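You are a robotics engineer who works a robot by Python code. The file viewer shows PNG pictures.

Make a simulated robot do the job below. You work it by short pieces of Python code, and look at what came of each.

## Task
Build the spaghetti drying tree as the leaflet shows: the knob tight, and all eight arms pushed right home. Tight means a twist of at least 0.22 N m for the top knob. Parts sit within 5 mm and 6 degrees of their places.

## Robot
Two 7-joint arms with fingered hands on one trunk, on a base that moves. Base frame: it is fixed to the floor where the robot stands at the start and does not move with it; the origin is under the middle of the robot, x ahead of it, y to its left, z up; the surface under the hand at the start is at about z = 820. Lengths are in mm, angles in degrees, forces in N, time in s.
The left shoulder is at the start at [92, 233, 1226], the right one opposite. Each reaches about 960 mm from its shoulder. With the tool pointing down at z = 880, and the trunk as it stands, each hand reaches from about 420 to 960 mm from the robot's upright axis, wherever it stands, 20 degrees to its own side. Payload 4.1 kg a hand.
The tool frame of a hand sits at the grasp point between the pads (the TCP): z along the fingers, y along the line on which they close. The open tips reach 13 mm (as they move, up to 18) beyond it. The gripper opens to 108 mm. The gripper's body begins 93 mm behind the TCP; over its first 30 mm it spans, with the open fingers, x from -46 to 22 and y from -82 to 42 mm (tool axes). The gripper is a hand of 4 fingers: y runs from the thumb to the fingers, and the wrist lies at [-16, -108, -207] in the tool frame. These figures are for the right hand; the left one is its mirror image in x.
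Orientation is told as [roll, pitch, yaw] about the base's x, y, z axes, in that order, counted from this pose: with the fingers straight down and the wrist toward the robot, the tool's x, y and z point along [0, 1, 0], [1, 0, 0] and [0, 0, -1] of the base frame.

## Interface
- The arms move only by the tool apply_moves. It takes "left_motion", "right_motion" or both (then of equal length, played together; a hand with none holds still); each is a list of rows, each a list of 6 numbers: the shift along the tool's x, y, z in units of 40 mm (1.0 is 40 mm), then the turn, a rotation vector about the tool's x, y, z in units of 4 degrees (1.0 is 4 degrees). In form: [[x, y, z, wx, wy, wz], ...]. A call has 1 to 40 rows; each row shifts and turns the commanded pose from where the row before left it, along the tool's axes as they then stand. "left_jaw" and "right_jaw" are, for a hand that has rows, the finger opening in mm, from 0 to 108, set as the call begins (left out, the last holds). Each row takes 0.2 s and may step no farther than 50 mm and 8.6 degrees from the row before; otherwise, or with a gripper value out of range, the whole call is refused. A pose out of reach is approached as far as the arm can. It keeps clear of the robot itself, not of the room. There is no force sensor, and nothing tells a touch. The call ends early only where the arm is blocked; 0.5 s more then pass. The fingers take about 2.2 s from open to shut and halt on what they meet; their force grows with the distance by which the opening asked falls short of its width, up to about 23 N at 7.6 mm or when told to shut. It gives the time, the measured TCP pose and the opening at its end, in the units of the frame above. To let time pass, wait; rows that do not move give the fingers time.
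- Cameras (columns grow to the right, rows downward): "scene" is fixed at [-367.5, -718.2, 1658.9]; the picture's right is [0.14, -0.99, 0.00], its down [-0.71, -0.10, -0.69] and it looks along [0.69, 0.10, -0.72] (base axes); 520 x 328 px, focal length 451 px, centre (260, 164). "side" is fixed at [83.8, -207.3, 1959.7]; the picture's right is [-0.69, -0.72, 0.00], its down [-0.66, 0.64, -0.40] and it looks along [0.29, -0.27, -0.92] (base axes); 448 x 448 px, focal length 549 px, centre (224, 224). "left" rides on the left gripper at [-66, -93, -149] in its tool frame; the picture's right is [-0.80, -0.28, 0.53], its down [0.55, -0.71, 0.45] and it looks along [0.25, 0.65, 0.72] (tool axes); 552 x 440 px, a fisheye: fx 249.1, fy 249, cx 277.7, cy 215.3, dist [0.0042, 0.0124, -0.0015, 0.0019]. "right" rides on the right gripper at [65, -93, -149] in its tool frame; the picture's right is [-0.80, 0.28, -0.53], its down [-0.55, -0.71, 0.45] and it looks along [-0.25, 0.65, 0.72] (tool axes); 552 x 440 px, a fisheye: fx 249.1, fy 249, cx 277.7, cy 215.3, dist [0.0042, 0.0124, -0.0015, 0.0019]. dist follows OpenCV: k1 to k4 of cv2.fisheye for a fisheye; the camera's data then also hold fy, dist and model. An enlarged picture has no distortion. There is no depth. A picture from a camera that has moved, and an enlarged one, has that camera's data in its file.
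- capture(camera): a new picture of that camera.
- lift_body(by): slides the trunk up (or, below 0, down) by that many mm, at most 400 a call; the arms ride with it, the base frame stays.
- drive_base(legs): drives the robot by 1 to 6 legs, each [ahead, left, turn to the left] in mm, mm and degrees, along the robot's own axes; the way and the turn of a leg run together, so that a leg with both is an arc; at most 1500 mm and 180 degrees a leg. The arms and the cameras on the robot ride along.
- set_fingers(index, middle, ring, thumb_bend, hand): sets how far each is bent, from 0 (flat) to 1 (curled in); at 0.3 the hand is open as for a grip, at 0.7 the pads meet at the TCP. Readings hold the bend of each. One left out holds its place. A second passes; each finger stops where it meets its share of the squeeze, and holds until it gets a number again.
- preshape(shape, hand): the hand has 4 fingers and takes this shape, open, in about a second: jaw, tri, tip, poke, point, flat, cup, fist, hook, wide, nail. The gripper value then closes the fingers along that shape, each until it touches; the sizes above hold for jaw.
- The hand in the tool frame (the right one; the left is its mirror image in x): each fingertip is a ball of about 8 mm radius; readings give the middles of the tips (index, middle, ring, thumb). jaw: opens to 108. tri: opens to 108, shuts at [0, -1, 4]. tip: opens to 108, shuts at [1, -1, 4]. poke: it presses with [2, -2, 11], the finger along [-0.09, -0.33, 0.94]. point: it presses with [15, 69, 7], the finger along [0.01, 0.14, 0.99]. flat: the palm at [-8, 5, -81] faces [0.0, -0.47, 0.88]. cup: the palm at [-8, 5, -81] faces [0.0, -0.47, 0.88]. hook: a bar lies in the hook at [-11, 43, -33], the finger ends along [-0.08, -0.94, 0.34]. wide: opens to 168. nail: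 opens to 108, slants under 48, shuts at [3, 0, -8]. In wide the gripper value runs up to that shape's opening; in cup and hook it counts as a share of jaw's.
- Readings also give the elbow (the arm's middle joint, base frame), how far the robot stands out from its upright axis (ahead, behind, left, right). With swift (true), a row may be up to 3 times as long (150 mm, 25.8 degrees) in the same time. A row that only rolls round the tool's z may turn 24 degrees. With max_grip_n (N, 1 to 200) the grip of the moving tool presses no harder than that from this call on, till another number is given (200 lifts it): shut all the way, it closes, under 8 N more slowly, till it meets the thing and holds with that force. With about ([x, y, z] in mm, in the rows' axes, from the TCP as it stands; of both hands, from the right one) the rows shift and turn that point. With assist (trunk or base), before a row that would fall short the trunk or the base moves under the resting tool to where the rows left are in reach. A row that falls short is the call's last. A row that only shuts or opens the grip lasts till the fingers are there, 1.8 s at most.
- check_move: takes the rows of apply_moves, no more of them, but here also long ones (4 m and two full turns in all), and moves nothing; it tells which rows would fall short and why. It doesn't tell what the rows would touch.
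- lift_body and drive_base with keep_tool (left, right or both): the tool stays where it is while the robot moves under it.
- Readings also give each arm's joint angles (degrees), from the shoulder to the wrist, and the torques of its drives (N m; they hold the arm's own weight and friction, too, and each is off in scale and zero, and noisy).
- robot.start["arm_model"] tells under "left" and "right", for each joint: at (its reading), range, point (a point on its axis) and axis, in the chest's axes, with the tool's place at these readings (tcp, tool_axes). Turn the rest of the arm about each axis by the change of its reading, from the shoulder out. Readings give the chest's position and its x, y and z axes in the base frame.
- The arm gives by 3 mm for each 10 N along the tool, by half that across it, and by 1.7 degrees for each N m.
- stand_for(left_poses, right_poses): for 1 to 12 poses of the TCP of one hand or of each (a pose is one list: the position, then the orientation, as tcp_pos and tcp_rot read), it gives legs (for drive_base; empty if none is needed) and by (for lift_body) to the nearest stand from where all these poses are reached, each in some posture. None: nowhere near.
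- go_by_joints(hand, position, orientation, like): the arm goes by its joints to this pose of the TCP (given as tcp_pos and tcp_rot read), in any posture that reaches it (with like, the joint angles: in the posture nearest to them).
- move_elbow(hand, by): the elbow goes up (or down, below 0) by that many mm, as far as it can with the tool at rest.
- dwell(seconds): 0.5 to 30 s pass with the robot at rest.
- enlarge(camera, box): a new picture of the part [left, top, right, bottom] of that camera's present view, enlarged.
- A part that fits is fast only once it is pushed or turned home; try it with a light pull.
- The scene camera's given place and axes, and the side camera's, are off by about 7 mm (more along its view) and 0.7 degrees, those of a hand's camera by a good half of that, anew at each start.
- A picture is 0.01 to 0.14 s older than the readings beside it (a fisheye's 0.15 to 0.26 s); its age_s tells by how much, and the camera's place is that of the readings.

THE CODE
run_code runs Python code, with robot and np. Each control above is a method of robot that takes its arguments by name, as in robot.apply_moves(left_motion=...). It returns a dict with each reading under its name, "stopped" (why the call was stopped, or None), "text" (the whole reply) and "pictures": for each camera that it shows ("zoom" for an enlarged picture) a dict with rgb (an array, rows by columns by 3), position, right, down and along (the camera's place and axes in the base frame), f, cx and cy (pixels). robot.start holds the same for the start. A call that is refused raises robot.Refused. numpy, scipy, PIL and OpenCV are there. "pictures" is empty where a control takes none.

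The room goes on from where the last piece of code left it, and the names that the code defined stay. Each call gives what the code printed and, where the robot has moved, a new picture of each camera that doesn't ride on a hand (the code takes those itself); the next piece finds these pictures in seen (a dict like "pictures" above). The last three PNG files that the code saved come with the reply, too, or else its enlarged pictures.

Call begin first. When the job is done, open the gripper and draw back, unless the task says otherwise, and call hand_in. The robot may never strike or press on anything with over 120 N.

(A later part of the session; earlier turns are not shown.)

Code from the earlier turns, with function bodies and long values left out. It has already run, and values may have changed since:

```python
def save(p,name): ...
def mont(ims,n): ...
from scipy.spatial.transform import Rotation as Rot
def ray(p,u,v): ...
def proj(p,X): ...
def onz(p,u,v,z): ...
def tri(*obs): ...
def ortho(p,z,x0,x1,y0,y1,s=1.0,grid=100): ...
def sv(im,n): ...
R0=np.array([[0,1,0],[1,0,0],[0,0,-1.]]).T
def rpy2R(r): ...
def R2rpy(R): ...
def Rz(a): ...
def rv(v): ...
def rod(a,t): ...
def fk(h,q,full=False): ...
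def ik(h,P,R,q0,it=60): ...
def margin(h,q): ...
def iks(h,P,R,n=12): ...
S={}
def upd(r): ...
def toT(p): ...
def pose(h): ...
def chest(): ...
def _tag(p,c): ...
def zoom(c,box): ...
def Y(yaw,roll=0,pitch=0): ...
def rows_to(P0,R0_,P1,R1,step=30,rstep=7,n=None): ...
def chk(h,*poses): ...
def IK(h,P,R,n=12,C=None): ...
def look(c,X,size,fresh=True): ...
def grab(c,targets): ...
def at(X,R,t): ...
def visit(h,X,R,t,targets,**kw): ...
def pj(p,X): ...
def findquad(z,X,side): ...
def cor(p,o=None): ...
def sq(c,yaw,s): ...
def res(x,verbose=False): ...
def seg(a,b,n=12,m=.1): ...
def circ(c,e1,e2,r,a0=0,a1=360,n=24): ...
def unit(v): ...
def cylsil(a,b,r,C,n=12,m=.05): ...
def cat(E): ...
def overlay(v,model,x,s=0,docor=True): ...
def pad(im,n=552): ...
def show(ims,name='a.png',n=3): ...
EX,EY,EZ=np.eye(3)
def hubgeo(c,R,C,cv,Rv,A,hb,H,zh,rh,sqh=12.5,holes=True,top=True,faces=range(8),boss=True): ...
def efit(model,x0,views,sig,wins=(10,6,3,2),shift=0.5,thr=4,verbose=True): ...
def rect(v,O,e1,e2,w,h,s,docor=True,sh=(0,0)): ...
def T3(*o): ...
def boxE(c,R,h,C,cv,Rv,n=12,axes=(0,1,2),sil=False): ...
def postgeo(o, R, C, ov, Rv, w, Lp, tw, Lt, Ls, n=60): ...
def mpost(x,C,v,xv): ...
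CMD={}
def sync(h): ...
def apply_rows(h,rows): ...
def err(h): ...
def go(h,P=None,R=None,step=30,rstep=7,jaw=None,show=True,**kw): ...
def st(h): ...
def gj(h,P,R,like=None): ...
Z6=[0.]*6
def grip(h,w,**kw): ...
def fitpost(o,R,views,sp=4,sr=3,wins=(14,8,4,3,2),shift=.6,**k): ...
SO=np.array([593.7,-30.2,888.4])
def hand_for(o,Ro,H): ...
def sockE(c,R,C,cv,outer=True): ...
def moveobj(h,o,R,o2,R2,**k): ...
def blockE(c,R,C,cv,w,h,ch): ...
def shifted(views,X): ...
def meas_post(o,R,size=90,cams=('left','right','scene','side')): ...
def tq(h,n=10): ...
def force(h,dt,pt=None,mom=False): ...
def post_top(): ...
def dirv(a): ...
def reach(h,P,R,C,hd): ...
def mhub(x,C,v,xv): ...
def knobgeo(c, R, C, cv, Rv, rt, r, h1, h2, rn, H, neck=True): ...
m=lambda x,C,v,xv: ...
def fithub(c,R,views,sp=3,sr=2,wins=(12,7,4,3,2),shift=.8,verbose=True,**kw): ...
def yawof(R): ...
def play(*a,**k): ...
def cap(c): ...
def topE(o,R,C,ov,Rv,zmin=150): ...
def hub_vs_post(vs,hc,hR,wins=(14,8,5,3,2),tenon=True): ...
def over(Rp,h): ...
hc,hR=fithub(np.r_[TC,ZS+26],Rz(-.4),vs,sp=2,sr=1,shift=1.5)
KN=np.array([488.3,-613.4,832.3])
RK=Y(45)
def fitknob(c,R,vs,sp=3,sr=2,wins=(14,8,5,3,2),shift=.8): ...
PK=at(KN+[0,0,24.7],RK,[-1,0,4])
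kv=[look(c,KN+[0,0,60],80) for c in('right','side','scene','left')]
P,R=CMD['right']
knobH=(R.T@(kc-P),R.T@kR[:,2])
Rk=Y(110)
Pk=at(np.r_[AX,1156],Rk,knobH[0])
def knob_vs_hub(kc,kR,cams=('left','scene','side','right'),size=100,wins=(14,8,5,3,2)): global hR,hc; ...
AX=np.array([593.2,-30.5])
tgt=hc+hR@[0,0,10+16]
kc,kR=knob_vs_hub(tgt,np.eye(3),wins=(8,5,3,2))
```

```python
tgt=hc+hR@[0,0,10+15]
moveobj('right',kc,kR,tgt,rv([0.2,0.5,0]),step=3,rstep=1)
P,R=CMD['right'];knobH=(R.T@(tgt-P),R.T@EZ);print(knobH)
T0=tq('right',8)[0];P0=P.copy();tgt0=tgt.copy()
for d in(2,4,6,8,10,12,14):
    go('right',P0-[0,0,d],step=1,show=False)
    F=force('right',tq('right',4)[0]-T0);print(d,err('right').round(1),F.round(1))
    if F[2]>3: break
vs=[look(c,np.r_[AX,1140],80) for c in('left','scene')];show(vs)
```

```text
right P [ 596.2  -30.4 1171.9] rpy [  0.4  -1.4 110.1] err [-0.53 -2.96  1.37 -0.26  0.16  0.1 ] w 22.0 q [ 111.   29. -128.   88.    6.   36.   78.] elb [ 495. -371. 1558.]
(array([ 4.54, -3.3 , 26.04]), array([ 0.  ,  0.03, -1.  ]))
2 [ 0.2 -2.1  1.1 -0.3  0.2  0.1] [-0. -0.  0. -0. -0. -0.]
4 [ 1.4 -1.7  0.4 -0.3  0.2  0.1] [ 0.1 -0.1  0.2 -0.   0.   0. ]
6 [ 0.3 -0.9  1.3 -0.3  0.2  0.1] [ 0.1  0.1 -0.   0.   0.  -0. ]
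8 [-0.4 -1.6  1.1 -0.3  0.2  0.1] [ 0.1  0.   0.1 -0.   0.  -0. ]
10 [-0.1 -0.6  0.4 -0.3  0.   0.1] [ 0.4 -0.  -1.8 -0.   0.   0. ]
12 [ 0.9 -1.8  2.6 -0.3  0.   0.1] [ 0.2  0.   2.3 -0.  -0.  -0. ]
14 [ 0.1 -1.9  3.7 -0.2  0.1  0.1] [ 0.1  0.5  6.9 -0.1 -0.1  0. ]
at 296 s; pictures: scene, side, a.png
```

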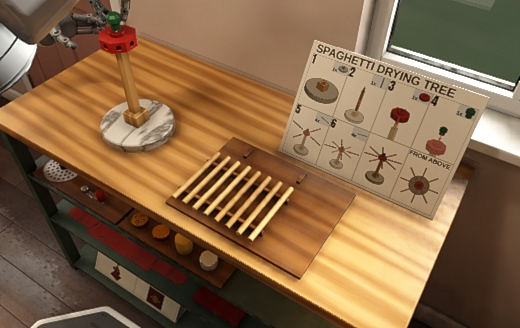

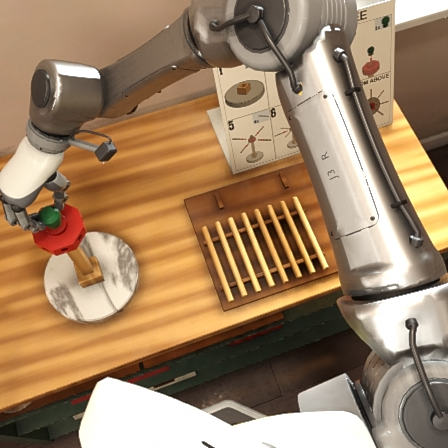

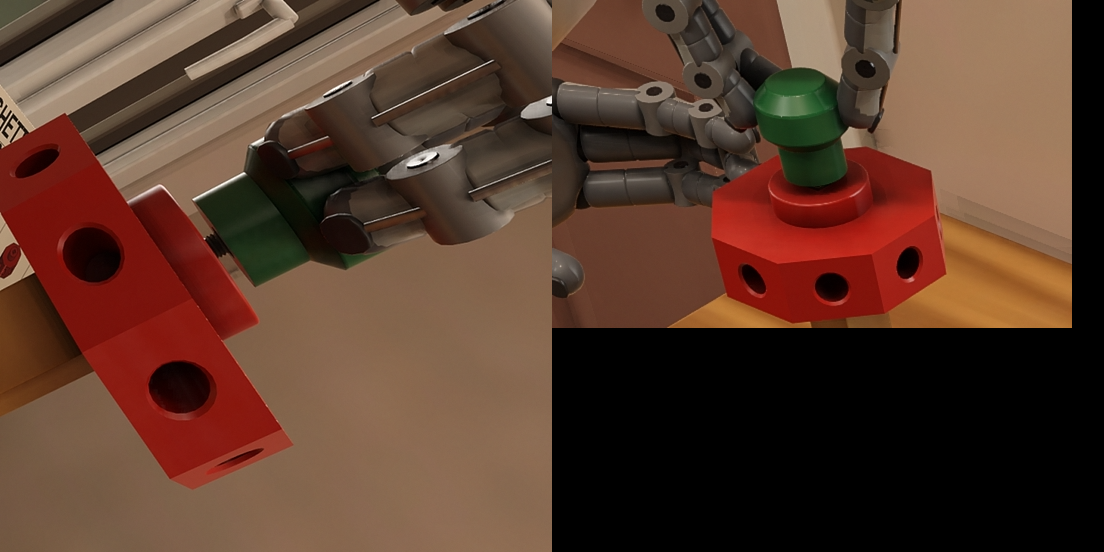

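```python
def path(h,poses,jaw=None,**kw):
    P0,R0_=CMD[h];rows=[]
    for P,R in poses:
        rows+=rows_to(P0,R0_,np.array(P,float),R,45,8.4);P0,R0_=np.array(P,float),R
    return play(h,rows,jaw,**kw)
def twist(ax,deg,dz=0,per=7,jaw=None,**kw):
    P,R=CMD['right'];n=max(1,int(np.ceil(abs(deg)/per)));c=np.r_[ax,0];ps=[]
    for i in range(1,n+1):
        D=Rz(deg*i/n);ps.append((c+D@(P-c)+[0,0,dz*i/n],D@R))
    return path('right',ps,jaw,**kw)
def gap(g0,cams=('left','scene')):
    k,_=knob_vs_hub(hc+hR@[0,0,10+g0],hR.copy(),cams=cams,size=90,wins=(8,5,3,2));return (k-hc)[2]-10
go('right',P0-[0,0,13],step=1,show=False)
g=gap(4.5)
axc=tgt0[:2].copy()   # the axis in commanded coordinates
for i in range(4):
    twist(axc,-35,-.1,per=6);st('right');print(S['right_fingertips'])
g=gap(g);show(efit.ims)
```

```text
fit [-0.21  0.35 -0.06  0.18  0.03 -0.57] sd [0.49 0.71 0.26 0.06 0.06 0.18] inl [(156, 180), (159, 180)] sh [[-3.0, 0.3], [-0.8, 0.9]]
fit [ 0.34  0.68 -0.75 -0.53  0.43] sd [0.21 0.4  0.24 0.36 0.23] inl [(45, 94), (67, 118)] sh [[-0.0, 0.0], [-0.0, -0.0]]
hub [ 593.21  -31.12 1119.36] knob bottom rel boss top [0.34 0.13 3.81] axis [0.   0.01 1.  ] hub axis [-0. -0.  1.]
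right P [ 598.7  -30.8 1160.6] rpy [ 0.1 -1.4 75.1] err [ 0.24 -0.65  3.17 -0.2  -0.    0.09] w 22.0 q [ 112.   33. -128.  105.   14.    1.   96.] elb [ 486. -395. 1571.]
[[9.6, 19.7, 3.8], [-10.5, 16.3, 4.1], [-26.9, -3.5, -70.7], [-0.8, -22.8, 1.7]]
right P [ 596.6  -34.8 1159.6] rpy [ 0.3 -1.7 40.2] err [-1.61 -1.46  2.27  0.18  0.01  0.2 ] w 22.0 q [ 115.   31. -126.  117.   28.  -32.  116.] elb [ 480. -377. 1591.]
[[9.6, 19.7, 3.8], [-10.5, 16.3, 4.1], [-26.9, -3.5, -70.7], [-0.8, -22.8, 1.7]]
right P [ 596.   -36.6 1159.9] rpy [ 0.2 -1.5  5. ] err [-0.3  -0.76  2.67  0.04  0.1  -0.  ] w 22.0 q [ 120.   22. -123.  120.   51.  -54.  137.] elb [ 467. -309. 1607.]
[[9.6, 19.7, 3.8], [-10.5, 16.3, 4.1], [-26.9, -3.5, -70.7], [-0.8, -22.8, 1.7]]
right P [ 592.4  -37.6 1159.3] rpy [  0.2  -1.3 -29.8] err [-0.87 -0.8   2.17  0.18  0.23  0.2 ] w 21.7 q [ 122.   13. -117.  113.   80.  -69.  153.] elb [ 456. -245. 1604.]
[[11.5, 17.4, 3.0], [-9.1, 16.2, 4.0], [-26.9, -3.5, -70.7], [-0.8, -22.8, 1.7]]
fit [-0.12 -1.81 -0.05  0.55 -0.17 -0.06] sd [0.52 0.74 0.28 0.11 0.08 0.18] inl [(99, 120), (149, 180)] sh [[-2.5, 0.6], [-1.2, 1.4]]
fit [ 0.25 -1.35 -0.42 -0.52 -0.31] sd [0.23 0.39 0.24 0.42 0.24] inl [(45, 94), (63, 118)] sh [[-0.0, 0.1], [0.0, -0.0]]
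hub [ 593.09  -32.93 1119.31] knob bottom rel boss top [0.52 0.32 3.45] axis [-0.01  0.01  1.  ] hub axis [-0.01 -0.01  1.  ]
at 304 s; pictures: scene, side, a.png
```

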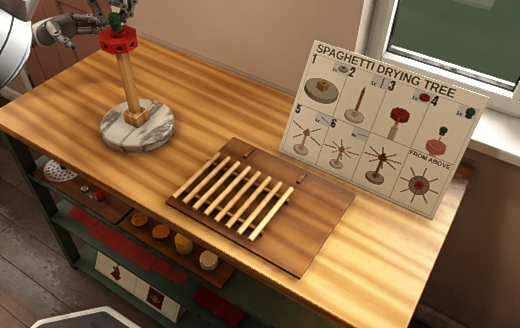

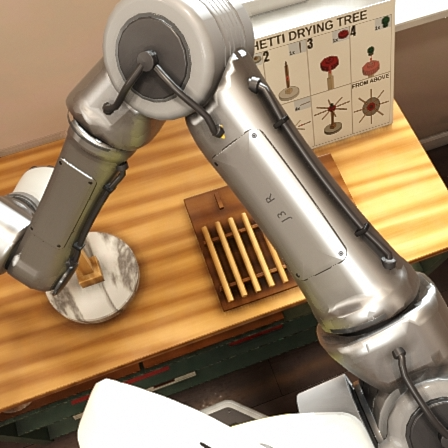

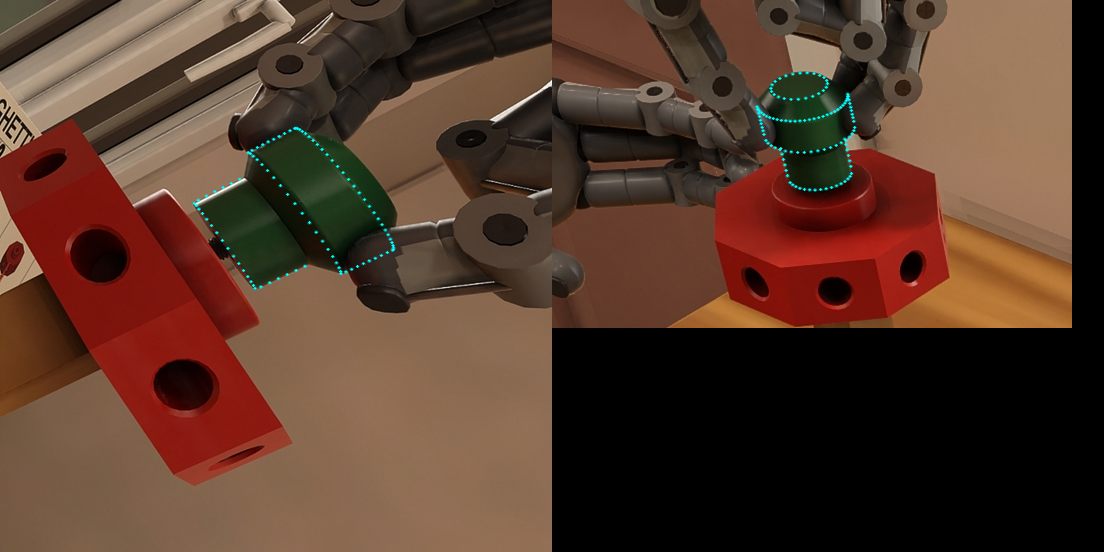

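```python
axc=np.array([593.2,-29.8])
def kpose(y,g): R=Y(y);return at(np.r_[axc,1129.3+g+24.7-1.2],R,[1.5,-1.5,3.5]),R
def stroke(g,y0=125,y1=-20,per=7):
    P,R=kpose(yawof(CMD['right'][1]@R0.T),g);go('right',P,R,show=False)
    twist(axc,y0-yawof(R@R0.T),per=8.3)
    play('right',[Z6]*2,jaw=0)
    twist(axc,y1-y0,-(y0-y1)/360,per=per)
    T1=tq('right',6)[0];w=S['right_grip_width'];ft=S['right_fingertips'];e=err('right')
    play('right',[Z6]*2,jaw=54)
    T2=tq('right',6)[0]
    g=gap(max(0,g-(y0-y1)/360))
    print('>> gap',round(g,2),'w',w,ft[0],ft[1],ft[3],'err',e.round(1),'wrench',force('right',T1-T2,mom=True).round(2),'hub yaw',round(yawof(hR),2));return g
grip('right',54)
import io,contextlib
def quiet(f,*a,**k):
    b=io.StringIO()
    with contextlib.redirect_stdout(b): r=f(*a,**k)
    print('\n'.join(l for l in b.getvalue().split('\n') if l.startswith('>>') or 'STOP' in l));return r
for i in range(4): g=quiet(stroke,g)
show(efit.ims)
```

```text
right w 53.6 [[10.5, 33.8, 3.9], [-9.1, 34.1, 5.0], [-26.7, -8.3, -60.3], [-3.0, -35.9, 3.3]] [0.5, 0.5, 0.95, 0.49]
>> gap 2.89 w 22.3 [11.0, 17.7, 4.0] [-8.5, 18.6, 4.0] [-2.0, -23.8, 3.4] err [ 0.4 -1.1  1.4 -0.1 -0.2  0.2] wrench [-0.58 -0.35  0.12  0.1  -0.13  0.08] hub yaw -0.64
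>> gap 2.66 w 24.1 [10.0, 18.9, 4.0] [-9.9, 19.3, 4.2] [-1.2, -21.9, 2.8] err [ 0.6 -2.   3.   0.1 -0.1  0.5] wrench [-0.39  0.14 -0.18  0.03 -0.    0.01] hub yaw -0.49
>> gap 2.28 w 22.5 [9.9, 17.5, 3.6] [-9.2, 17.6, 4.5] [-1.4, -22.9, 3.4] err [ 0.9 -3.   3.6  0.2  0.   0.7] wrench [ 0.27  0.06 -0.28  0.03  0.04  0.05] hub yaw -0.51
>> gap 1.88 w 23.7 [10.0, 18.5, 4.2] [-8.8, 18.6, 3.8] [-1.1, -23.1, 2.8] err [ 1.5 -3.2  3.  -0.  -0.   0.8] wrench [ 0.04 -0.32 -0.56  0.13 -0.02  0.09] hub yaw -0.5
at 384 s; pictures: scene, side, a.png
```

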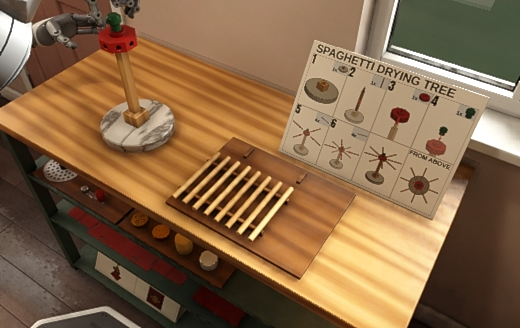

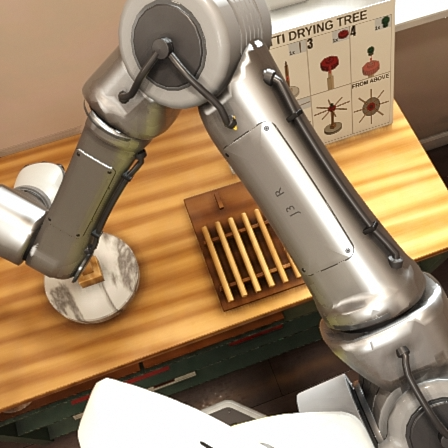

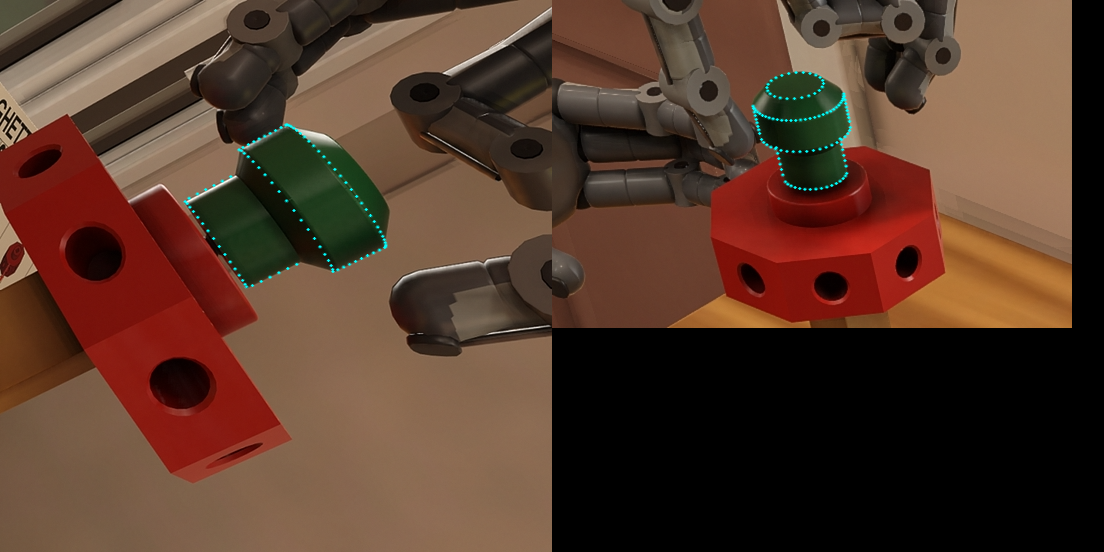

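```python
def resync(h,k=.7):
    e=err(h);P,R=CMD[h];CMD[h]=(P+k*e[:3],rv(k*e[3:])@R)
axc=np.array([593.2,-31.])
def kpose(y,g): R=Y(y);return at(np.r_[axc,1129.3+g+24.7],R,[1.,-1.5,3.5]),R
for i in range(3):
    resync('right');g=quiet(stroke,g)
    if g<.6: break
show(efit.ims)
```

```text
>> gap 1.47 w 22.6 [10.5, 17.7, 3.3] [-9.3, 19.0, 4.0] [-1.0, -23.1, 3.4] err [ 0.7 -1.   0.3  0.2  0.2  0.4] wrench [-0.09  0.56 -0.44 -0.09 -0.05 -0.04] hub yaw -0.53
>> gap 0.96 w 22.0 [11.6, 18.0, 4.4] [-9.4, 19.2, 3.2] [-0.6, -22.8, 2.4] err [ 0.5 -0.9  1.1  0.1  0.1  0.1] wrench [ 0.03 -0.38 -0.23  0.09 -0.06  0.07] hub yaw -0.67
>> gap 0.7 w 24.4 [8.7, 19.1, 4.3] [-10.0, 19.9, 4.2] [-1.8, -22.2, 2.7] err [ 2.1 -1.1  1.3 -0.2 -0.2  0.1] wrench [-0.44  0.29 -0.28 -0.   -0.02  0.01] hub yaw -0.87
at 442 s; pictures: scene, side, a.png
```

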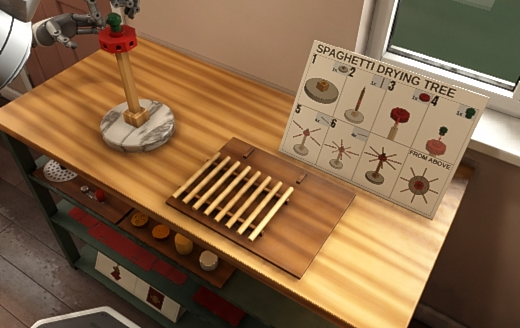

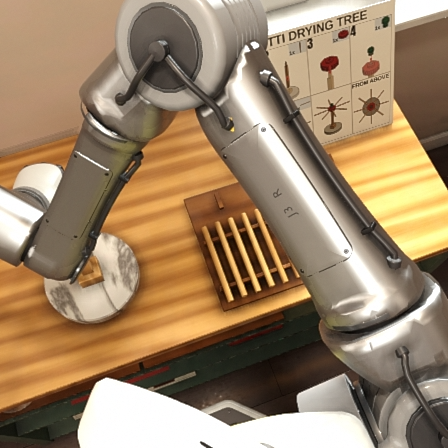

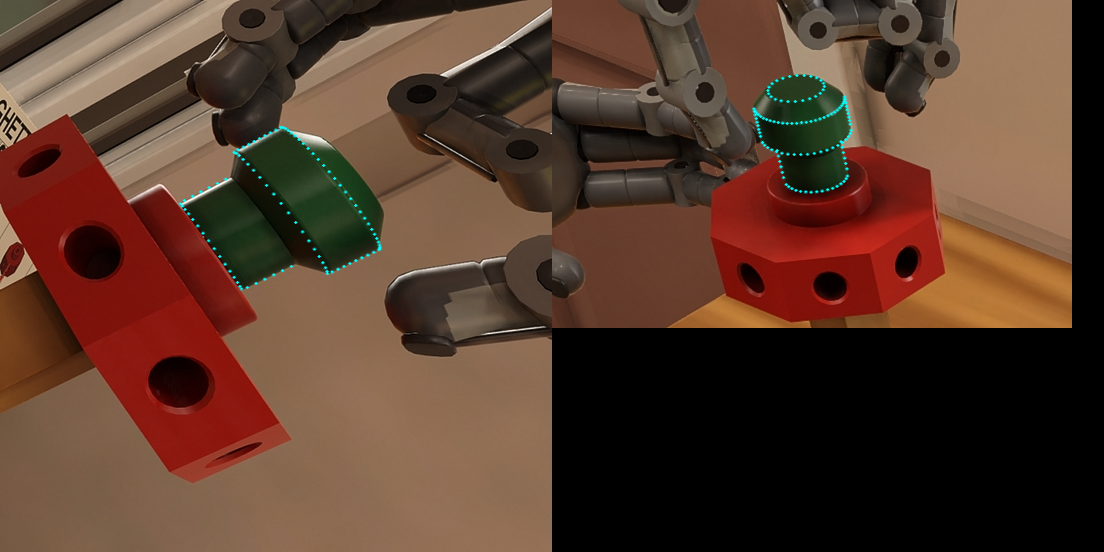

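```python
def hyaw(): return yawof(CMD['right'][1]@R0.T)
def slow_stroke(g,ys=np.arange(125,-21,-14.5),lim=.3,n=8):
    global hc,hR
    resync('right');P,R=kpose(hyaw(),g);go('right',P,R,show=False)
    B={}
    for y in ys[::-1]:
        twist(axc,y-hyaw(),per=8);B[y]=tq('right',n)[0]
    play('right',[Z6]*2,jaw=0)
    for y in ys:
        twist(axc,y-hyaw(),per=4);W=force('right',tq('right',n)[0]-B[y],mom=True)
        v=look('scene',np.r_[AX,1125],90);c,Rr=fithub(hc,hR,[v],sp=[1.5,1.5,.2],sr=[.5,.5,2],boss=False,verbose=False,shift=1)
        print('>>',y,'W',W.round(2),'err',err('right')[3:].round(1),'hubyaw',round(yawof(Rr),1),S['right_fingertips'][0],S['right_fingertips'][3])
        if W[5]>lim: return True,B,y
    play('right',[Z6]*2,jaw=54);return False,B,y
done,B,y=slow_stroke(g)
if not done: g=gap(max(0,g-.4))
```

```text
>> 125.0 W [ 0.35  0.25 -0.39 -0.02  0.09  0.05] err [ 0.3  0.1 -0.4] hubyaw -0.8 [10.0, 16.4, 4.0] [-1.8, -24.9, 2.2]
>> 110.5 W [-0.01  0.13 -0.4  -0.    0.01  0.03] err [-0.1 -0.   0.2] hubyaw -1.5 [10.0, 16.4, 4.0] [-1.8, -24.9, 2.2]
>> 96.0 W [ 0.15  0.34 -0.52 -0.03  0.03  0.04] err [ 0.2 -0.3 -0.1] hubyaw -1.4 [10.0, 16.4, 4.0] [-1.8, -24.9, 2.2]
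>> 81.5 W [-0.08 -0.28 -0.37  0.08 -0.    0.04] err [ 0.3 -0.1 -0. ] hubyaw -1.2 [9.7, 15.6, 4.2] [-1.8, -24.9, 2.2]
>> 67.0 W [-0.12  0.17 -0.8   0.01  0.01  0.06] err [ 0.2  0.  -0.1] hubyaw -1.1 [9.7, 15.6, 4.2] [-1.8, -24.9, 2.2]
>> 52.5 W [-0.32  0.43 -0.18  0.06 -0.1  -0.02] err [-0.1 -0.2  0.2] hubyaw -0.9 [9.7, 15.6, 4.2] [-1.8, -24.9, 2.2]
>> 38.0 W [ 0.16  0.33 -0.34 -0.04  0.03  0.01] err [0.2 0.  0.1] hubyaw -1.0 [9.7, 15.6, 4.2] [-1.8, -24.9, 2.2]
>> 23.5 W [ 0.01  0.27 -0.26  0.01 -0.04  0.02] err [0.2 0.1 0.1] hubyaw -1.0 [9.7, 15.6, 4.2] [-1.8, -24.9, 2.2]
>> 9.0 W [ 0.32  0.18 -0.47  0.01  0.02  0.03] err [0.1 0.  0.2] hubyaw -1.2 [9.7, 16.4, 3.4] [-1.8, -24.9, 2.2]
>> -5.5 W [ 0.28  0.16  0.05  0.01  0.06 -0.01] err [ 0.1 -0.3  0.1] hubyaw -1.2 [10.5, 17.3, 4.3] [-1.8, -24.9, 2.2]
>> -20.0 W [ 0.13 -0.46 -0.45  0.14 -0.05  0.07] err [0.2 0.  0.3] hubyaw -1.1 [9.2, 16.8, 4.6] [-1.8, -24.9, 2.2]
fit [ 0.09 -0.11  0.02 -0.01 -0.01  0.22] sd [0.49 0.72 0.26 0.06 0.06 0.17] inl [(154, 180), (162, 180)] sh [[-2.9, 0.9], [-0.4, 1.4]]
fit [ 0.66  0.64  0.02 -0.28 -0.02] sd [0.21 0.37 0.23 0.33 0.19] inl [(62, 94), (87, 118)] sh [[-0.1, 0.1], [-0.0, -0.1]]
hub [ 593.8   -29.02 1119.57] knob bottom rel boss top [0.59 0.63 0.3 ] axis [-0.  0.  1.] hub axis [-0. -0.  1.]
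at 565 s; pictures: scene, side, 1047_zoom.png, 1051_zoom.png, 1053_zoom.png
```

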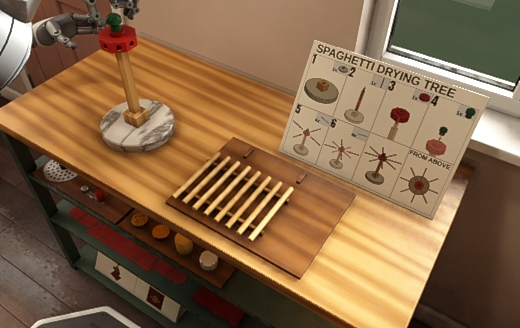

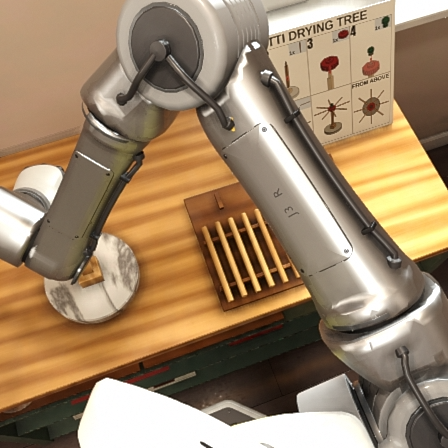

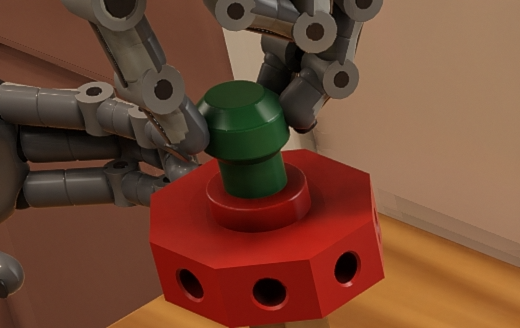

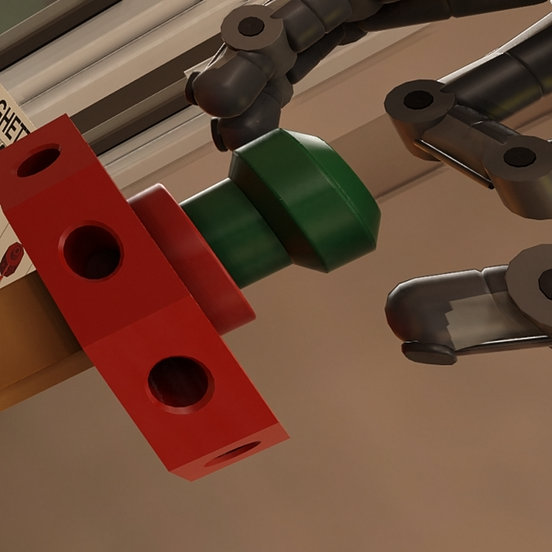

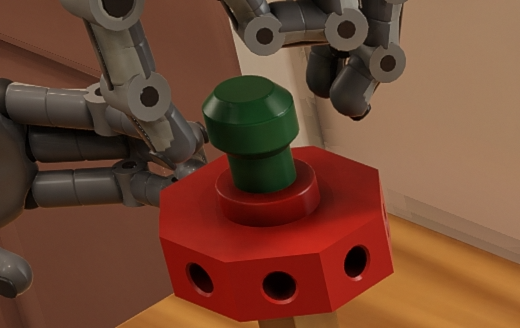

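```python
done,B,y=slow_stroke(g)
if not done: g=gap(max(0,g-.4))
show([look('left',np.r_[AX,1135],80),look('scene',np.r_[AX,1135],80)])
```

```text
>> 125.0 W [-0.03 -0.21 -0.37  0.04  0.   -0.03] err [-0.1 -0.1 -0.1] hubyaw -0.2 [9.0, 19.0, 4.3] [-1.0, -23.1, 2.9]
>> 110.5 W [ 0.15  0.01 -0.51  0.07  0.1   0.06] err [-0.2 -0.2 -0.3] hubyaw -2.0 [10.5, 18.5, 3.7] [-1.0, -23.1, 2.9]
>> 96.0 W [ 0.33  0.14 -0.52 -0.05  0.14  0.1 ] err [-0.1 -0.1 -0.3] hubyaw -1.1 [10.5, 18.5, 3.7] [-1.0, -23.1, 2.9]
>> 81.5 W [-0.21  0.06 -0.19 -0.06  0.02  0.04] err [-0.2 -0.1 -0.2] hubyaw -1.7 [9.3, 18.4, 4.0] [-1.0, -23.1, 2.9]
>> 67.0 W [-0.16  0.15 -0.32  0.25 -0.07  0.03] err [-0.1  0.1 -0. ] hubyaw -1.4 [9.3, 18.4, 4.0] [-1.0, -23.1, 2.9]
>> 52.5 W [ 0.15  0.13 -0.26  0.15  0.    0.07] err [0. 0. 0.] hubyaw -0.9 [10.9, 17.0, 3.9] [-1.0, -23.1, 2.9]
>> 38.0 W [ 0.22  0.08 -0.7   0.08 -0.02  0.05] err [-0.2  0.1  0. ] hubyaw -1.2 [10.4, 18.5, 4.3] [-1.0, -23.1, 2.9]
>> 23.5 W [-0.14  0.13 -0.31  0.05 -0.04  0.03] err [-0.2  0.   0. ] hubyaw -1.5 [10.4, 18.5, 4.3] [-1.0, -23.1, 2.9]
>> 9.0 W [ 0.27  0.08 -0.61  0.06  0.01  0.05] err [ 0.1 -0.1  0.1] hubyaw -1.4 [9.8, 16.6, 4.9] [-1.0, -23.1, 2.9]
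>> -5.5 W [ 0.48  0.01 -0.63  0.08  0.06  0.09] err [-0.1 -0.1  0.4] hubyaw -1.8 [9.8, 16.6, 4.9] [-1.0, -23.1, 2.9]
>> -20.0 W [0.07 0.1  0.33 0.07 0.09 0.12] err [ 0.3 -0.1  0. ] hubyaw -1.9 [10.6, 17.6, 4.4] [-1.0, -23.1, 2.9]
fit [ 0.18  0.13  0.    0.02  0.01 -0.53] sd [0.49 0.73 0.26 0.06 0.06 0.17] inl [(158, 180), (157, 180)] sh [[-2.7, 1.1], [-0.3, 1.6]]
fit [ 0.72  0.52  0.05 -0.12  0.24] sd [0.21 0.38 0.23 0.33 0.2 ] inl [(66, 94), (80, 118)] sh [[-0.0, 0.0], [-0.1, -0.1]]
hub [ 593.98  -28.89 1119.57] knob bottom rel boss top [0.43 0.34 0.05] axis [-0.  0.  1.] hub axis [-0. -0.  1.]
at 689 s; pictures: scene, side, a.png
```

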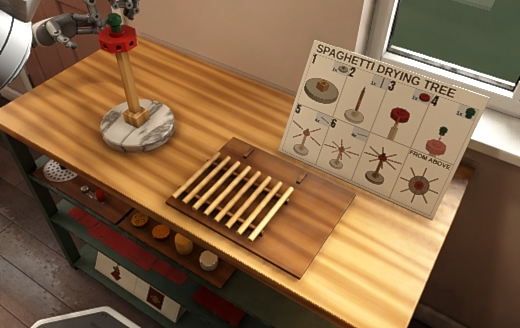

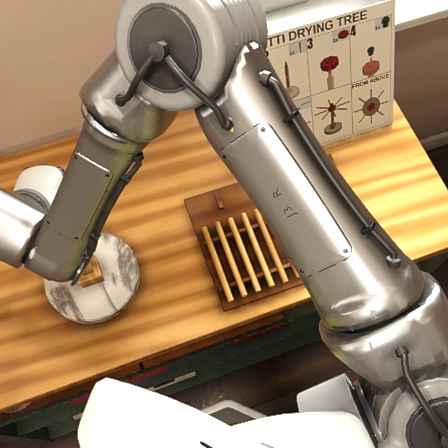

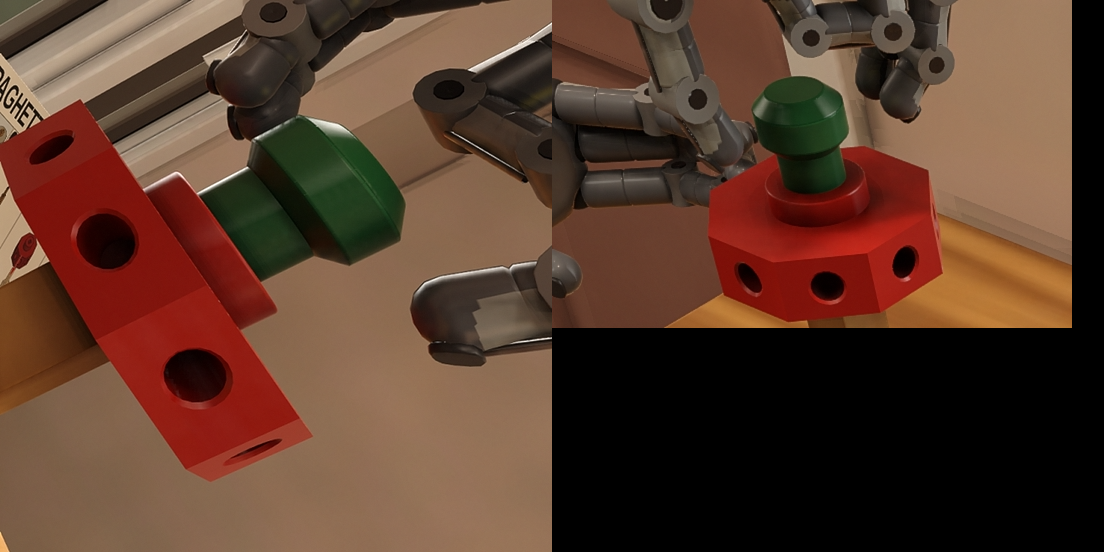

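```python
done,B,y=slow_stroke(0,ys=np.arange(110,9,-10.),lim=.34,n=12)
print(done,y)
show([look('left',np.r_[AX,1135],80),look('scene',np.r_[AX,1135],80),look('scene',SO,200)])
```

```text
>> 110.0 W [ 0.05  0.22  0.05 -0.05  0.06  0.01] err [-0.4  0.1 -0.1] hubyaw -1.7 [8.8, 19.0, 3.1] [-1.0, -22.9, 2.7]
>> 100.0 W [-0.24  0.08 -0.21  0.   -0.01  0.05] err [-0.2 -0.   0.2] hubyaw -3.1 [10.3, 17.7, 3.6] [-1.0, -22.9, 2.7]
>> 90.0 W [ 0.03  0.78  2.78 -0.2   0.05  0.18] err [-0.4 -0.1  0.6] hubyaw -3.4 [8.2, 17.8, 3.3] [-1.0, -22.9, 2.7]
>> 80.0 W [-0.84  0.29  2.97  0.   -0.08  0.16] err [-0.2  0.1  0.6] hubyaw -3.5 [8.2, 17.8, 3.3] [-1.0, -22.9, 2.7]
>> 70.0 W [-0.43  0.93  1.31  0.19 -0.13  0.11] err [-0.4  0.1  0.1] hubyaw -3.2 [11.3, 18.3, 5.1] [-1.0, -22.9, 2.7]
>> 60.0 W [-0.41  1.2   2.56  0.05 -0.06  0.21] err [-0.3  0.1  0.6] hubyaw -3.4 [9.5, 17.9, 3.8] [-1.0, -22.9, 2.7]
>> 50.0 W [-0.47  1.19 -0.56 -0.03  0.01  0.27] err [-0.2  0.1  0.6] hubyaw -3.6 [9.5, 17.9, 3.8] [-1.0, -22.9, 2.7]
>> 40.0 W [ 0.04  1.79 -0.27 -0.09  0.04  0.3 ] err [-0.1  0.   0.9] hubyaw -3.6 [9.5, 17.9, 3.8] [-1.0, -22.9, 2.7]
>> 30.0 W [-0.34  1.99 -0.01 -0.09  0.05  0.32] err [-0.3  0.1  0.8] hubyaw -3.5 [9.5, 17.9, 3.8] [-1.0, -22.9, 2.7]
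>> 20.0 W [ 0.41  1.5  -0.25  0.01  0.12  0.4 ] err [0.  0.  0.5] hubyaw -3.6 [7.9, 19.1, 4.0] [-1.0, -22.9, 2.7]
True 20.0
at 847 s; pictures: scene, side, a.png
```

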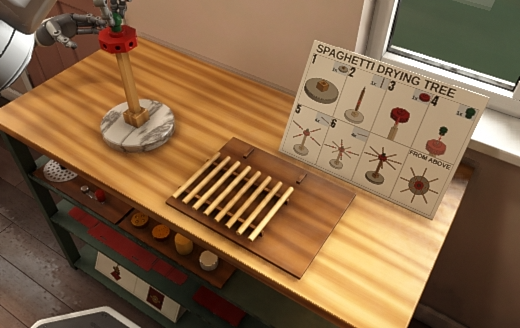

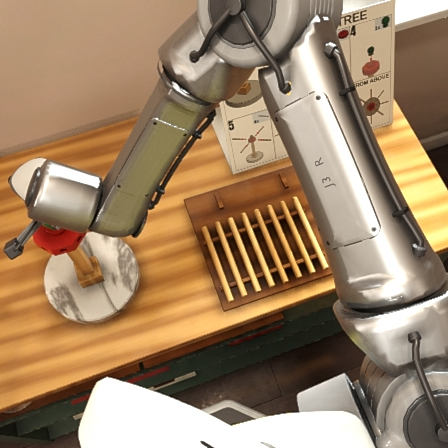

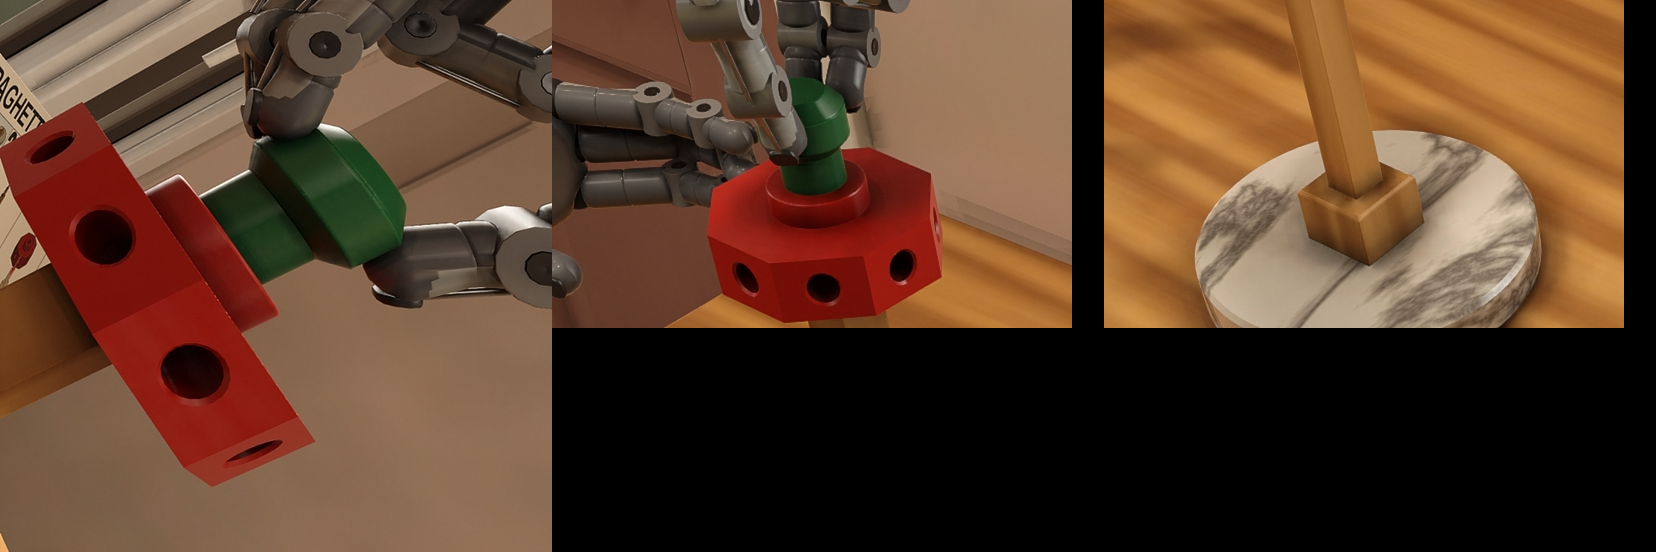

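```python
T1=tq('right',30)[0]
play('right',[Z6]*2,jaw=56)
T2=tq('right',30)[0];print(force('right',T1-T2,mom=True).round(3),(T1-T2).round(3))
go('right',CMD['right'][0]+[0,0,50],step=12)
twist(axc,70,per=8)
def tree_state(cams=('left','scene','side','right')):
    global hc,hR
    vs=[look(c,np.r_[AX,1112],120) for c in cams]
    hc,hR=fithub(hc,hR,vs,sp=[2,2,.5],sr=[.7,.7,2],shift=1.5,boss=False);ims=efit.ims
    print('hub',hc.round(2),Rot.from_matrix(hR).as_euler('xyz',degrees=True).round(2))
    vs=[look(c,SO+[0,0,30],130) for c in cams[1:]]
    m=lambda x,C,v,xv: blockE(SO+[x[0],x[1],0],Rz(x[2]),C,SO,47.85,36.1,2)+boxE(SO+[x[0],x[1],0]+rv(x[3:6])@[0,0,45],rv(x[3:6]),[11,11,40],C,SO+[0,0,45],np.eye(3),30,axes=(2,))
    x=efit(m,[0,0,-.4,0,0,-1],vs,[2,2,2,1,1,2],wins=(10,6,3,2),shift=.7);print('base dx dy yaw, post rot',x.round(2))
    return ims+efit.ims
show(tree_state(),n=3)
```

```text
[ 0.42  0.31 -0.01  0.01  0.01  0.08] [-0.12 -0.   -0.14  0.18  0.11 -0.01  0.04]
right P [ 595.6  -31.5 1207.9] rpy [ 0.   0.  20.3] err [ 0.63 -0.05  0.4   0.    0.    0.3 ] w 55.9 q [ 125.   28. -123.  121.   50.  -42.  122.] elb [ 451. -342. 1647.]
fit [-0.37 -0.98 -0.44 -0.07 -0.01 -1.52] sd [0.31 0.22 0.3  0.06 0.07 0.1 ] inl [(158, 180), (158, 180), (131, 164), (99, 120)] sh [[-2.9, 0.3], [-1.0, 0.9], [0.4, 0.5], [-0.7, 0.8]]
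hub [ 593.62  -29.87 1119.13] [ 0.05 -0.25 -2.7 ]
fit [ 0.49 -0.6  -0.47 -0.27 -0.19 -1.14] sd [0.43 0.39 0.18 0.11 0.14 0.2 ] inl [(118, 138), (123, 138), (112, 138)] sh [[-0.6, -0.1], [-0.3, 0.5], [0.1, 0.9]]
base dx dy yaw, post rot [ 0.49 -0.6  -0.47 -0.27 -0.19 -1.14]
at 885 s; pictures: scene, side, a.png
```

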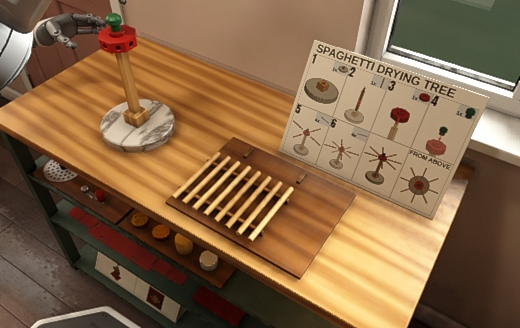

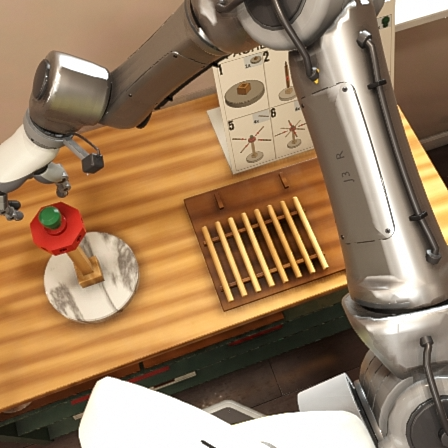

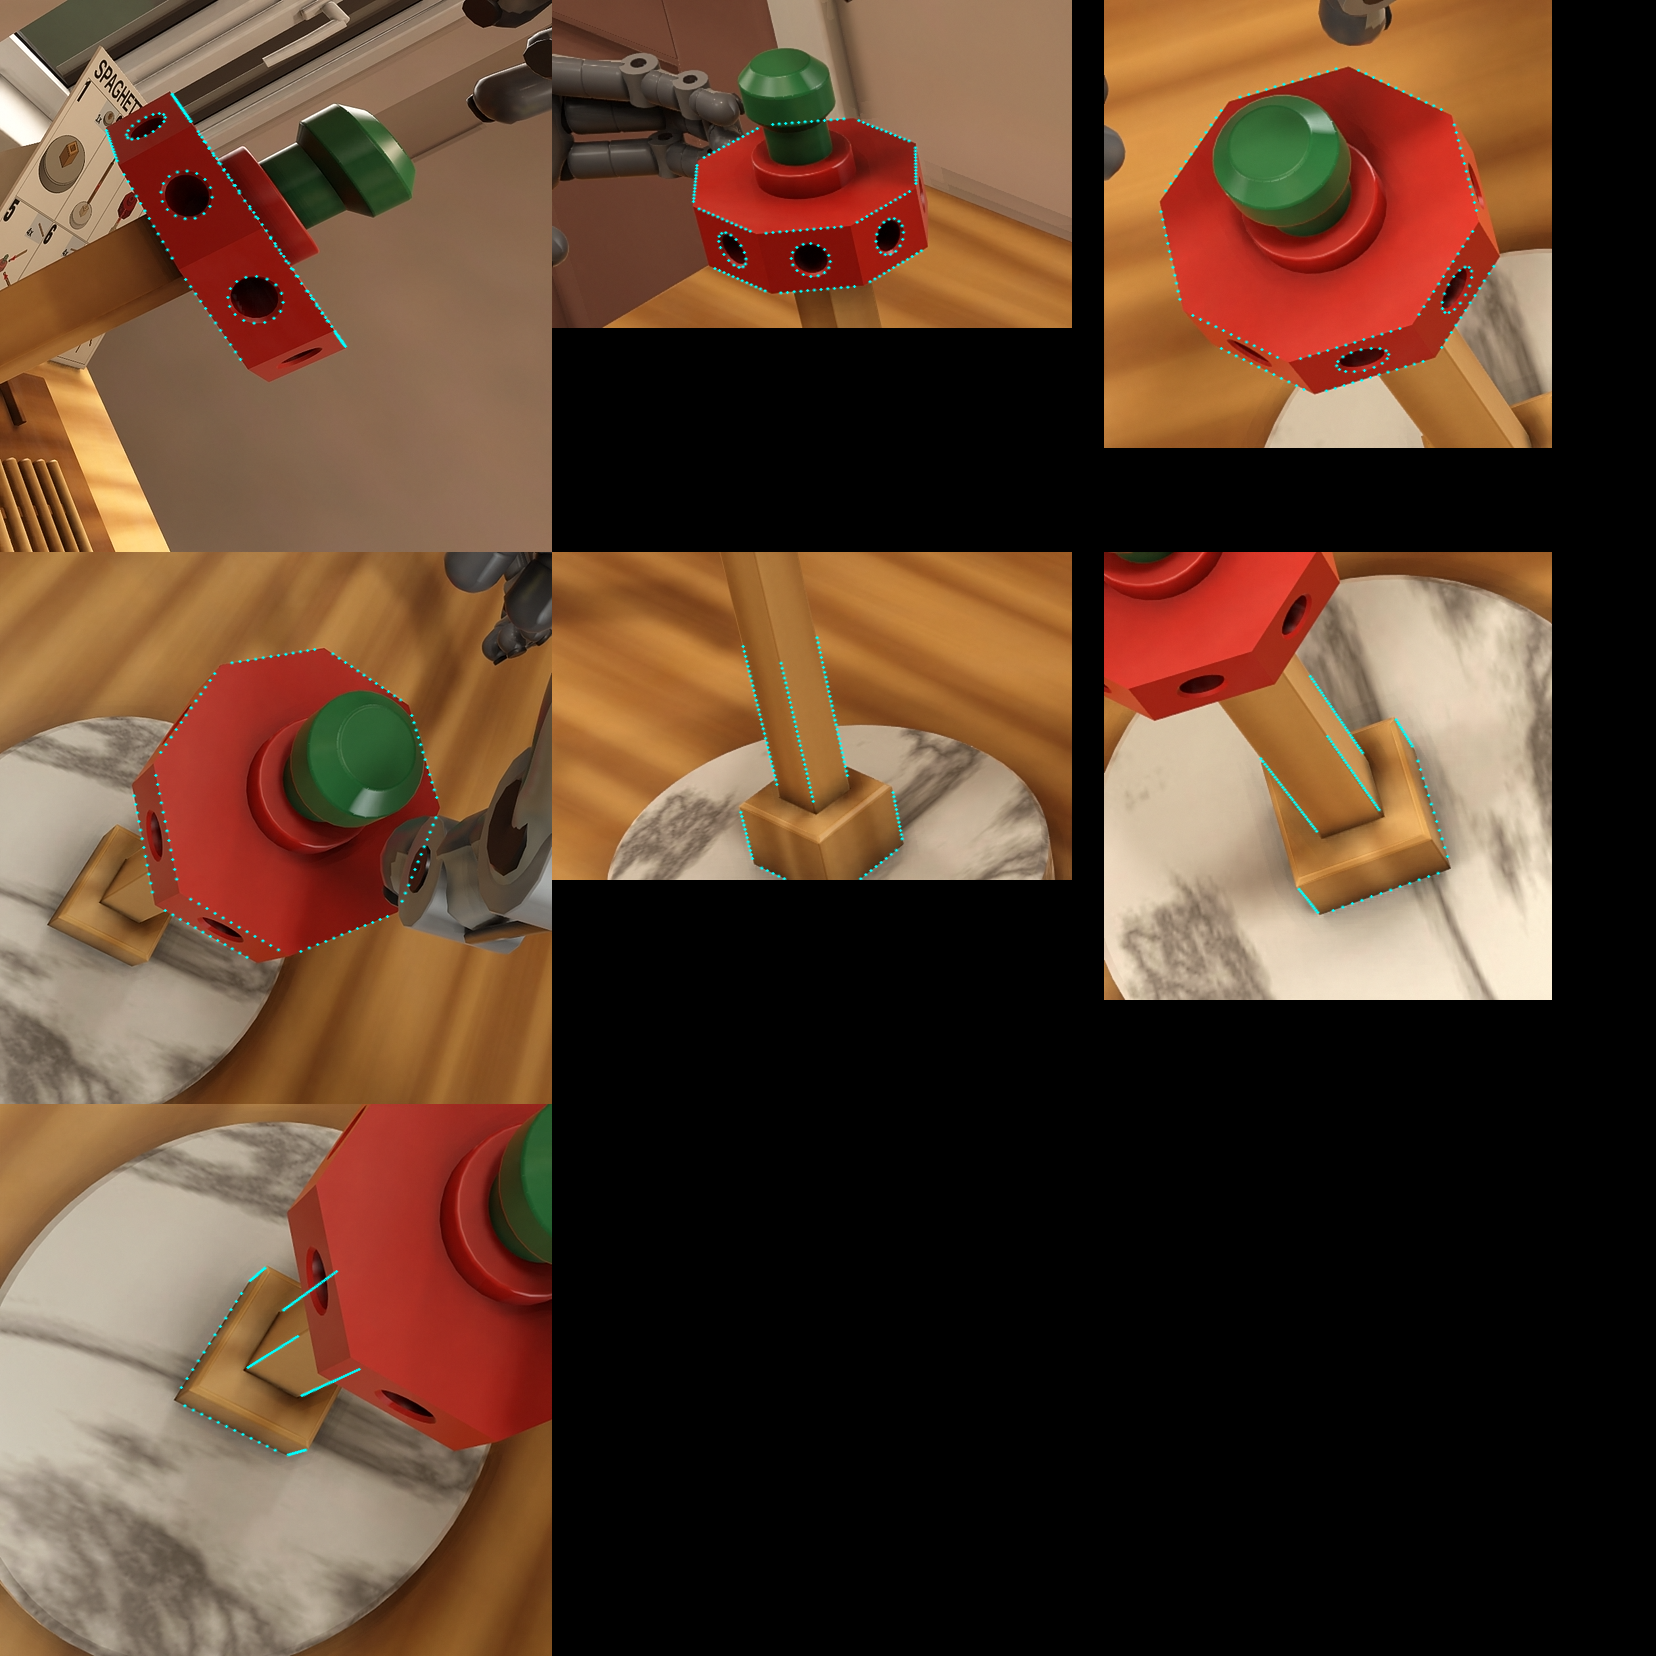

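```python
resync('right');P,R=kpose(100,0);go('right',P+[0,0,20],R,show=False);go('right',P,R,step=8,show=False)
twist(axc,-24,per=6);Ba=tq('right',16)[0];ea=err('right')
twist(axc,24,per=6);Bb=tq('right',6)[0];twist(axc,-24,per=6);Bc=tq('right',16)[0];print('repeat',force('right',Bc-Ba,mom=True).round(2));twist(axc,24,per=6)
B=(Ba+Bc)/2
play('right',[Z6]*2,jaw=0)
twist(axc,-24,per=6);ser=[np.r_[S['time_s'],force('right',np.array(S['right_joint torques'])-B,mom=True),err('right')[5]-ea[5]]]
for i in range(24):
    upd(robot.dwell(seconds=.5));ser.append(np.r_[S['time_s'],force('right',np.array(S['right_joint torques'])-B,mom=True),err('right')[5]-ea[5]])
ser=np.array(ser);print(ser[:,6].round(2));print(ser[:,7].round(2));print(ser[1:].reshape(4,6,8).mean(1).round(2))
play('right',[Z6]*2,jaw=56);print('released',force('right',tq('right',12)[0]-B,mom=True).round(2),err('right')[5]-ea[5])
```

```text
repeat [-0.01  0.03 -0.15  0.09 -0.04 -0.02]
[ 0.4  -0.04 -0.07  0.05 -0.2   0.22  0.11 -0.17  0.01 -0.13 -0.1   0.2  -0.15 -0.16 -0.05  0.05 -0.25 -0.    0.23 -0.21  0.24  0.05 -0.2  -0.37 -0.14]
[ 0.2  0.2  0.2  0.2  0.2  0.2  0.1  0.1  0.1 -0.  -0.   0.1 -0.  -0.   0.1  0.1  0.1  0.1  0.1  0.1  0.1  0.1  0.1  0.1  0.1]
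[[917.28  -0.72   0.51   0.03  -0.04  -0.04   0.01   0.18]
 [920.35  -0.85   0.3   -0.93   0.35  -0.16  -0.06   0.05]
 [923.42  -0.68   0.63  -0.6    0.1   -0.07  -0.03   0.08]
 [926.47  -1.46  -0.37  -0.97   0.52  -0.26  -0.1    0.1 ]]
released [-0.05  0.22 -0.07 -0.   -0.02 -0.01] 0.09921323106197535
at 936 s; pictures: scene, side
```

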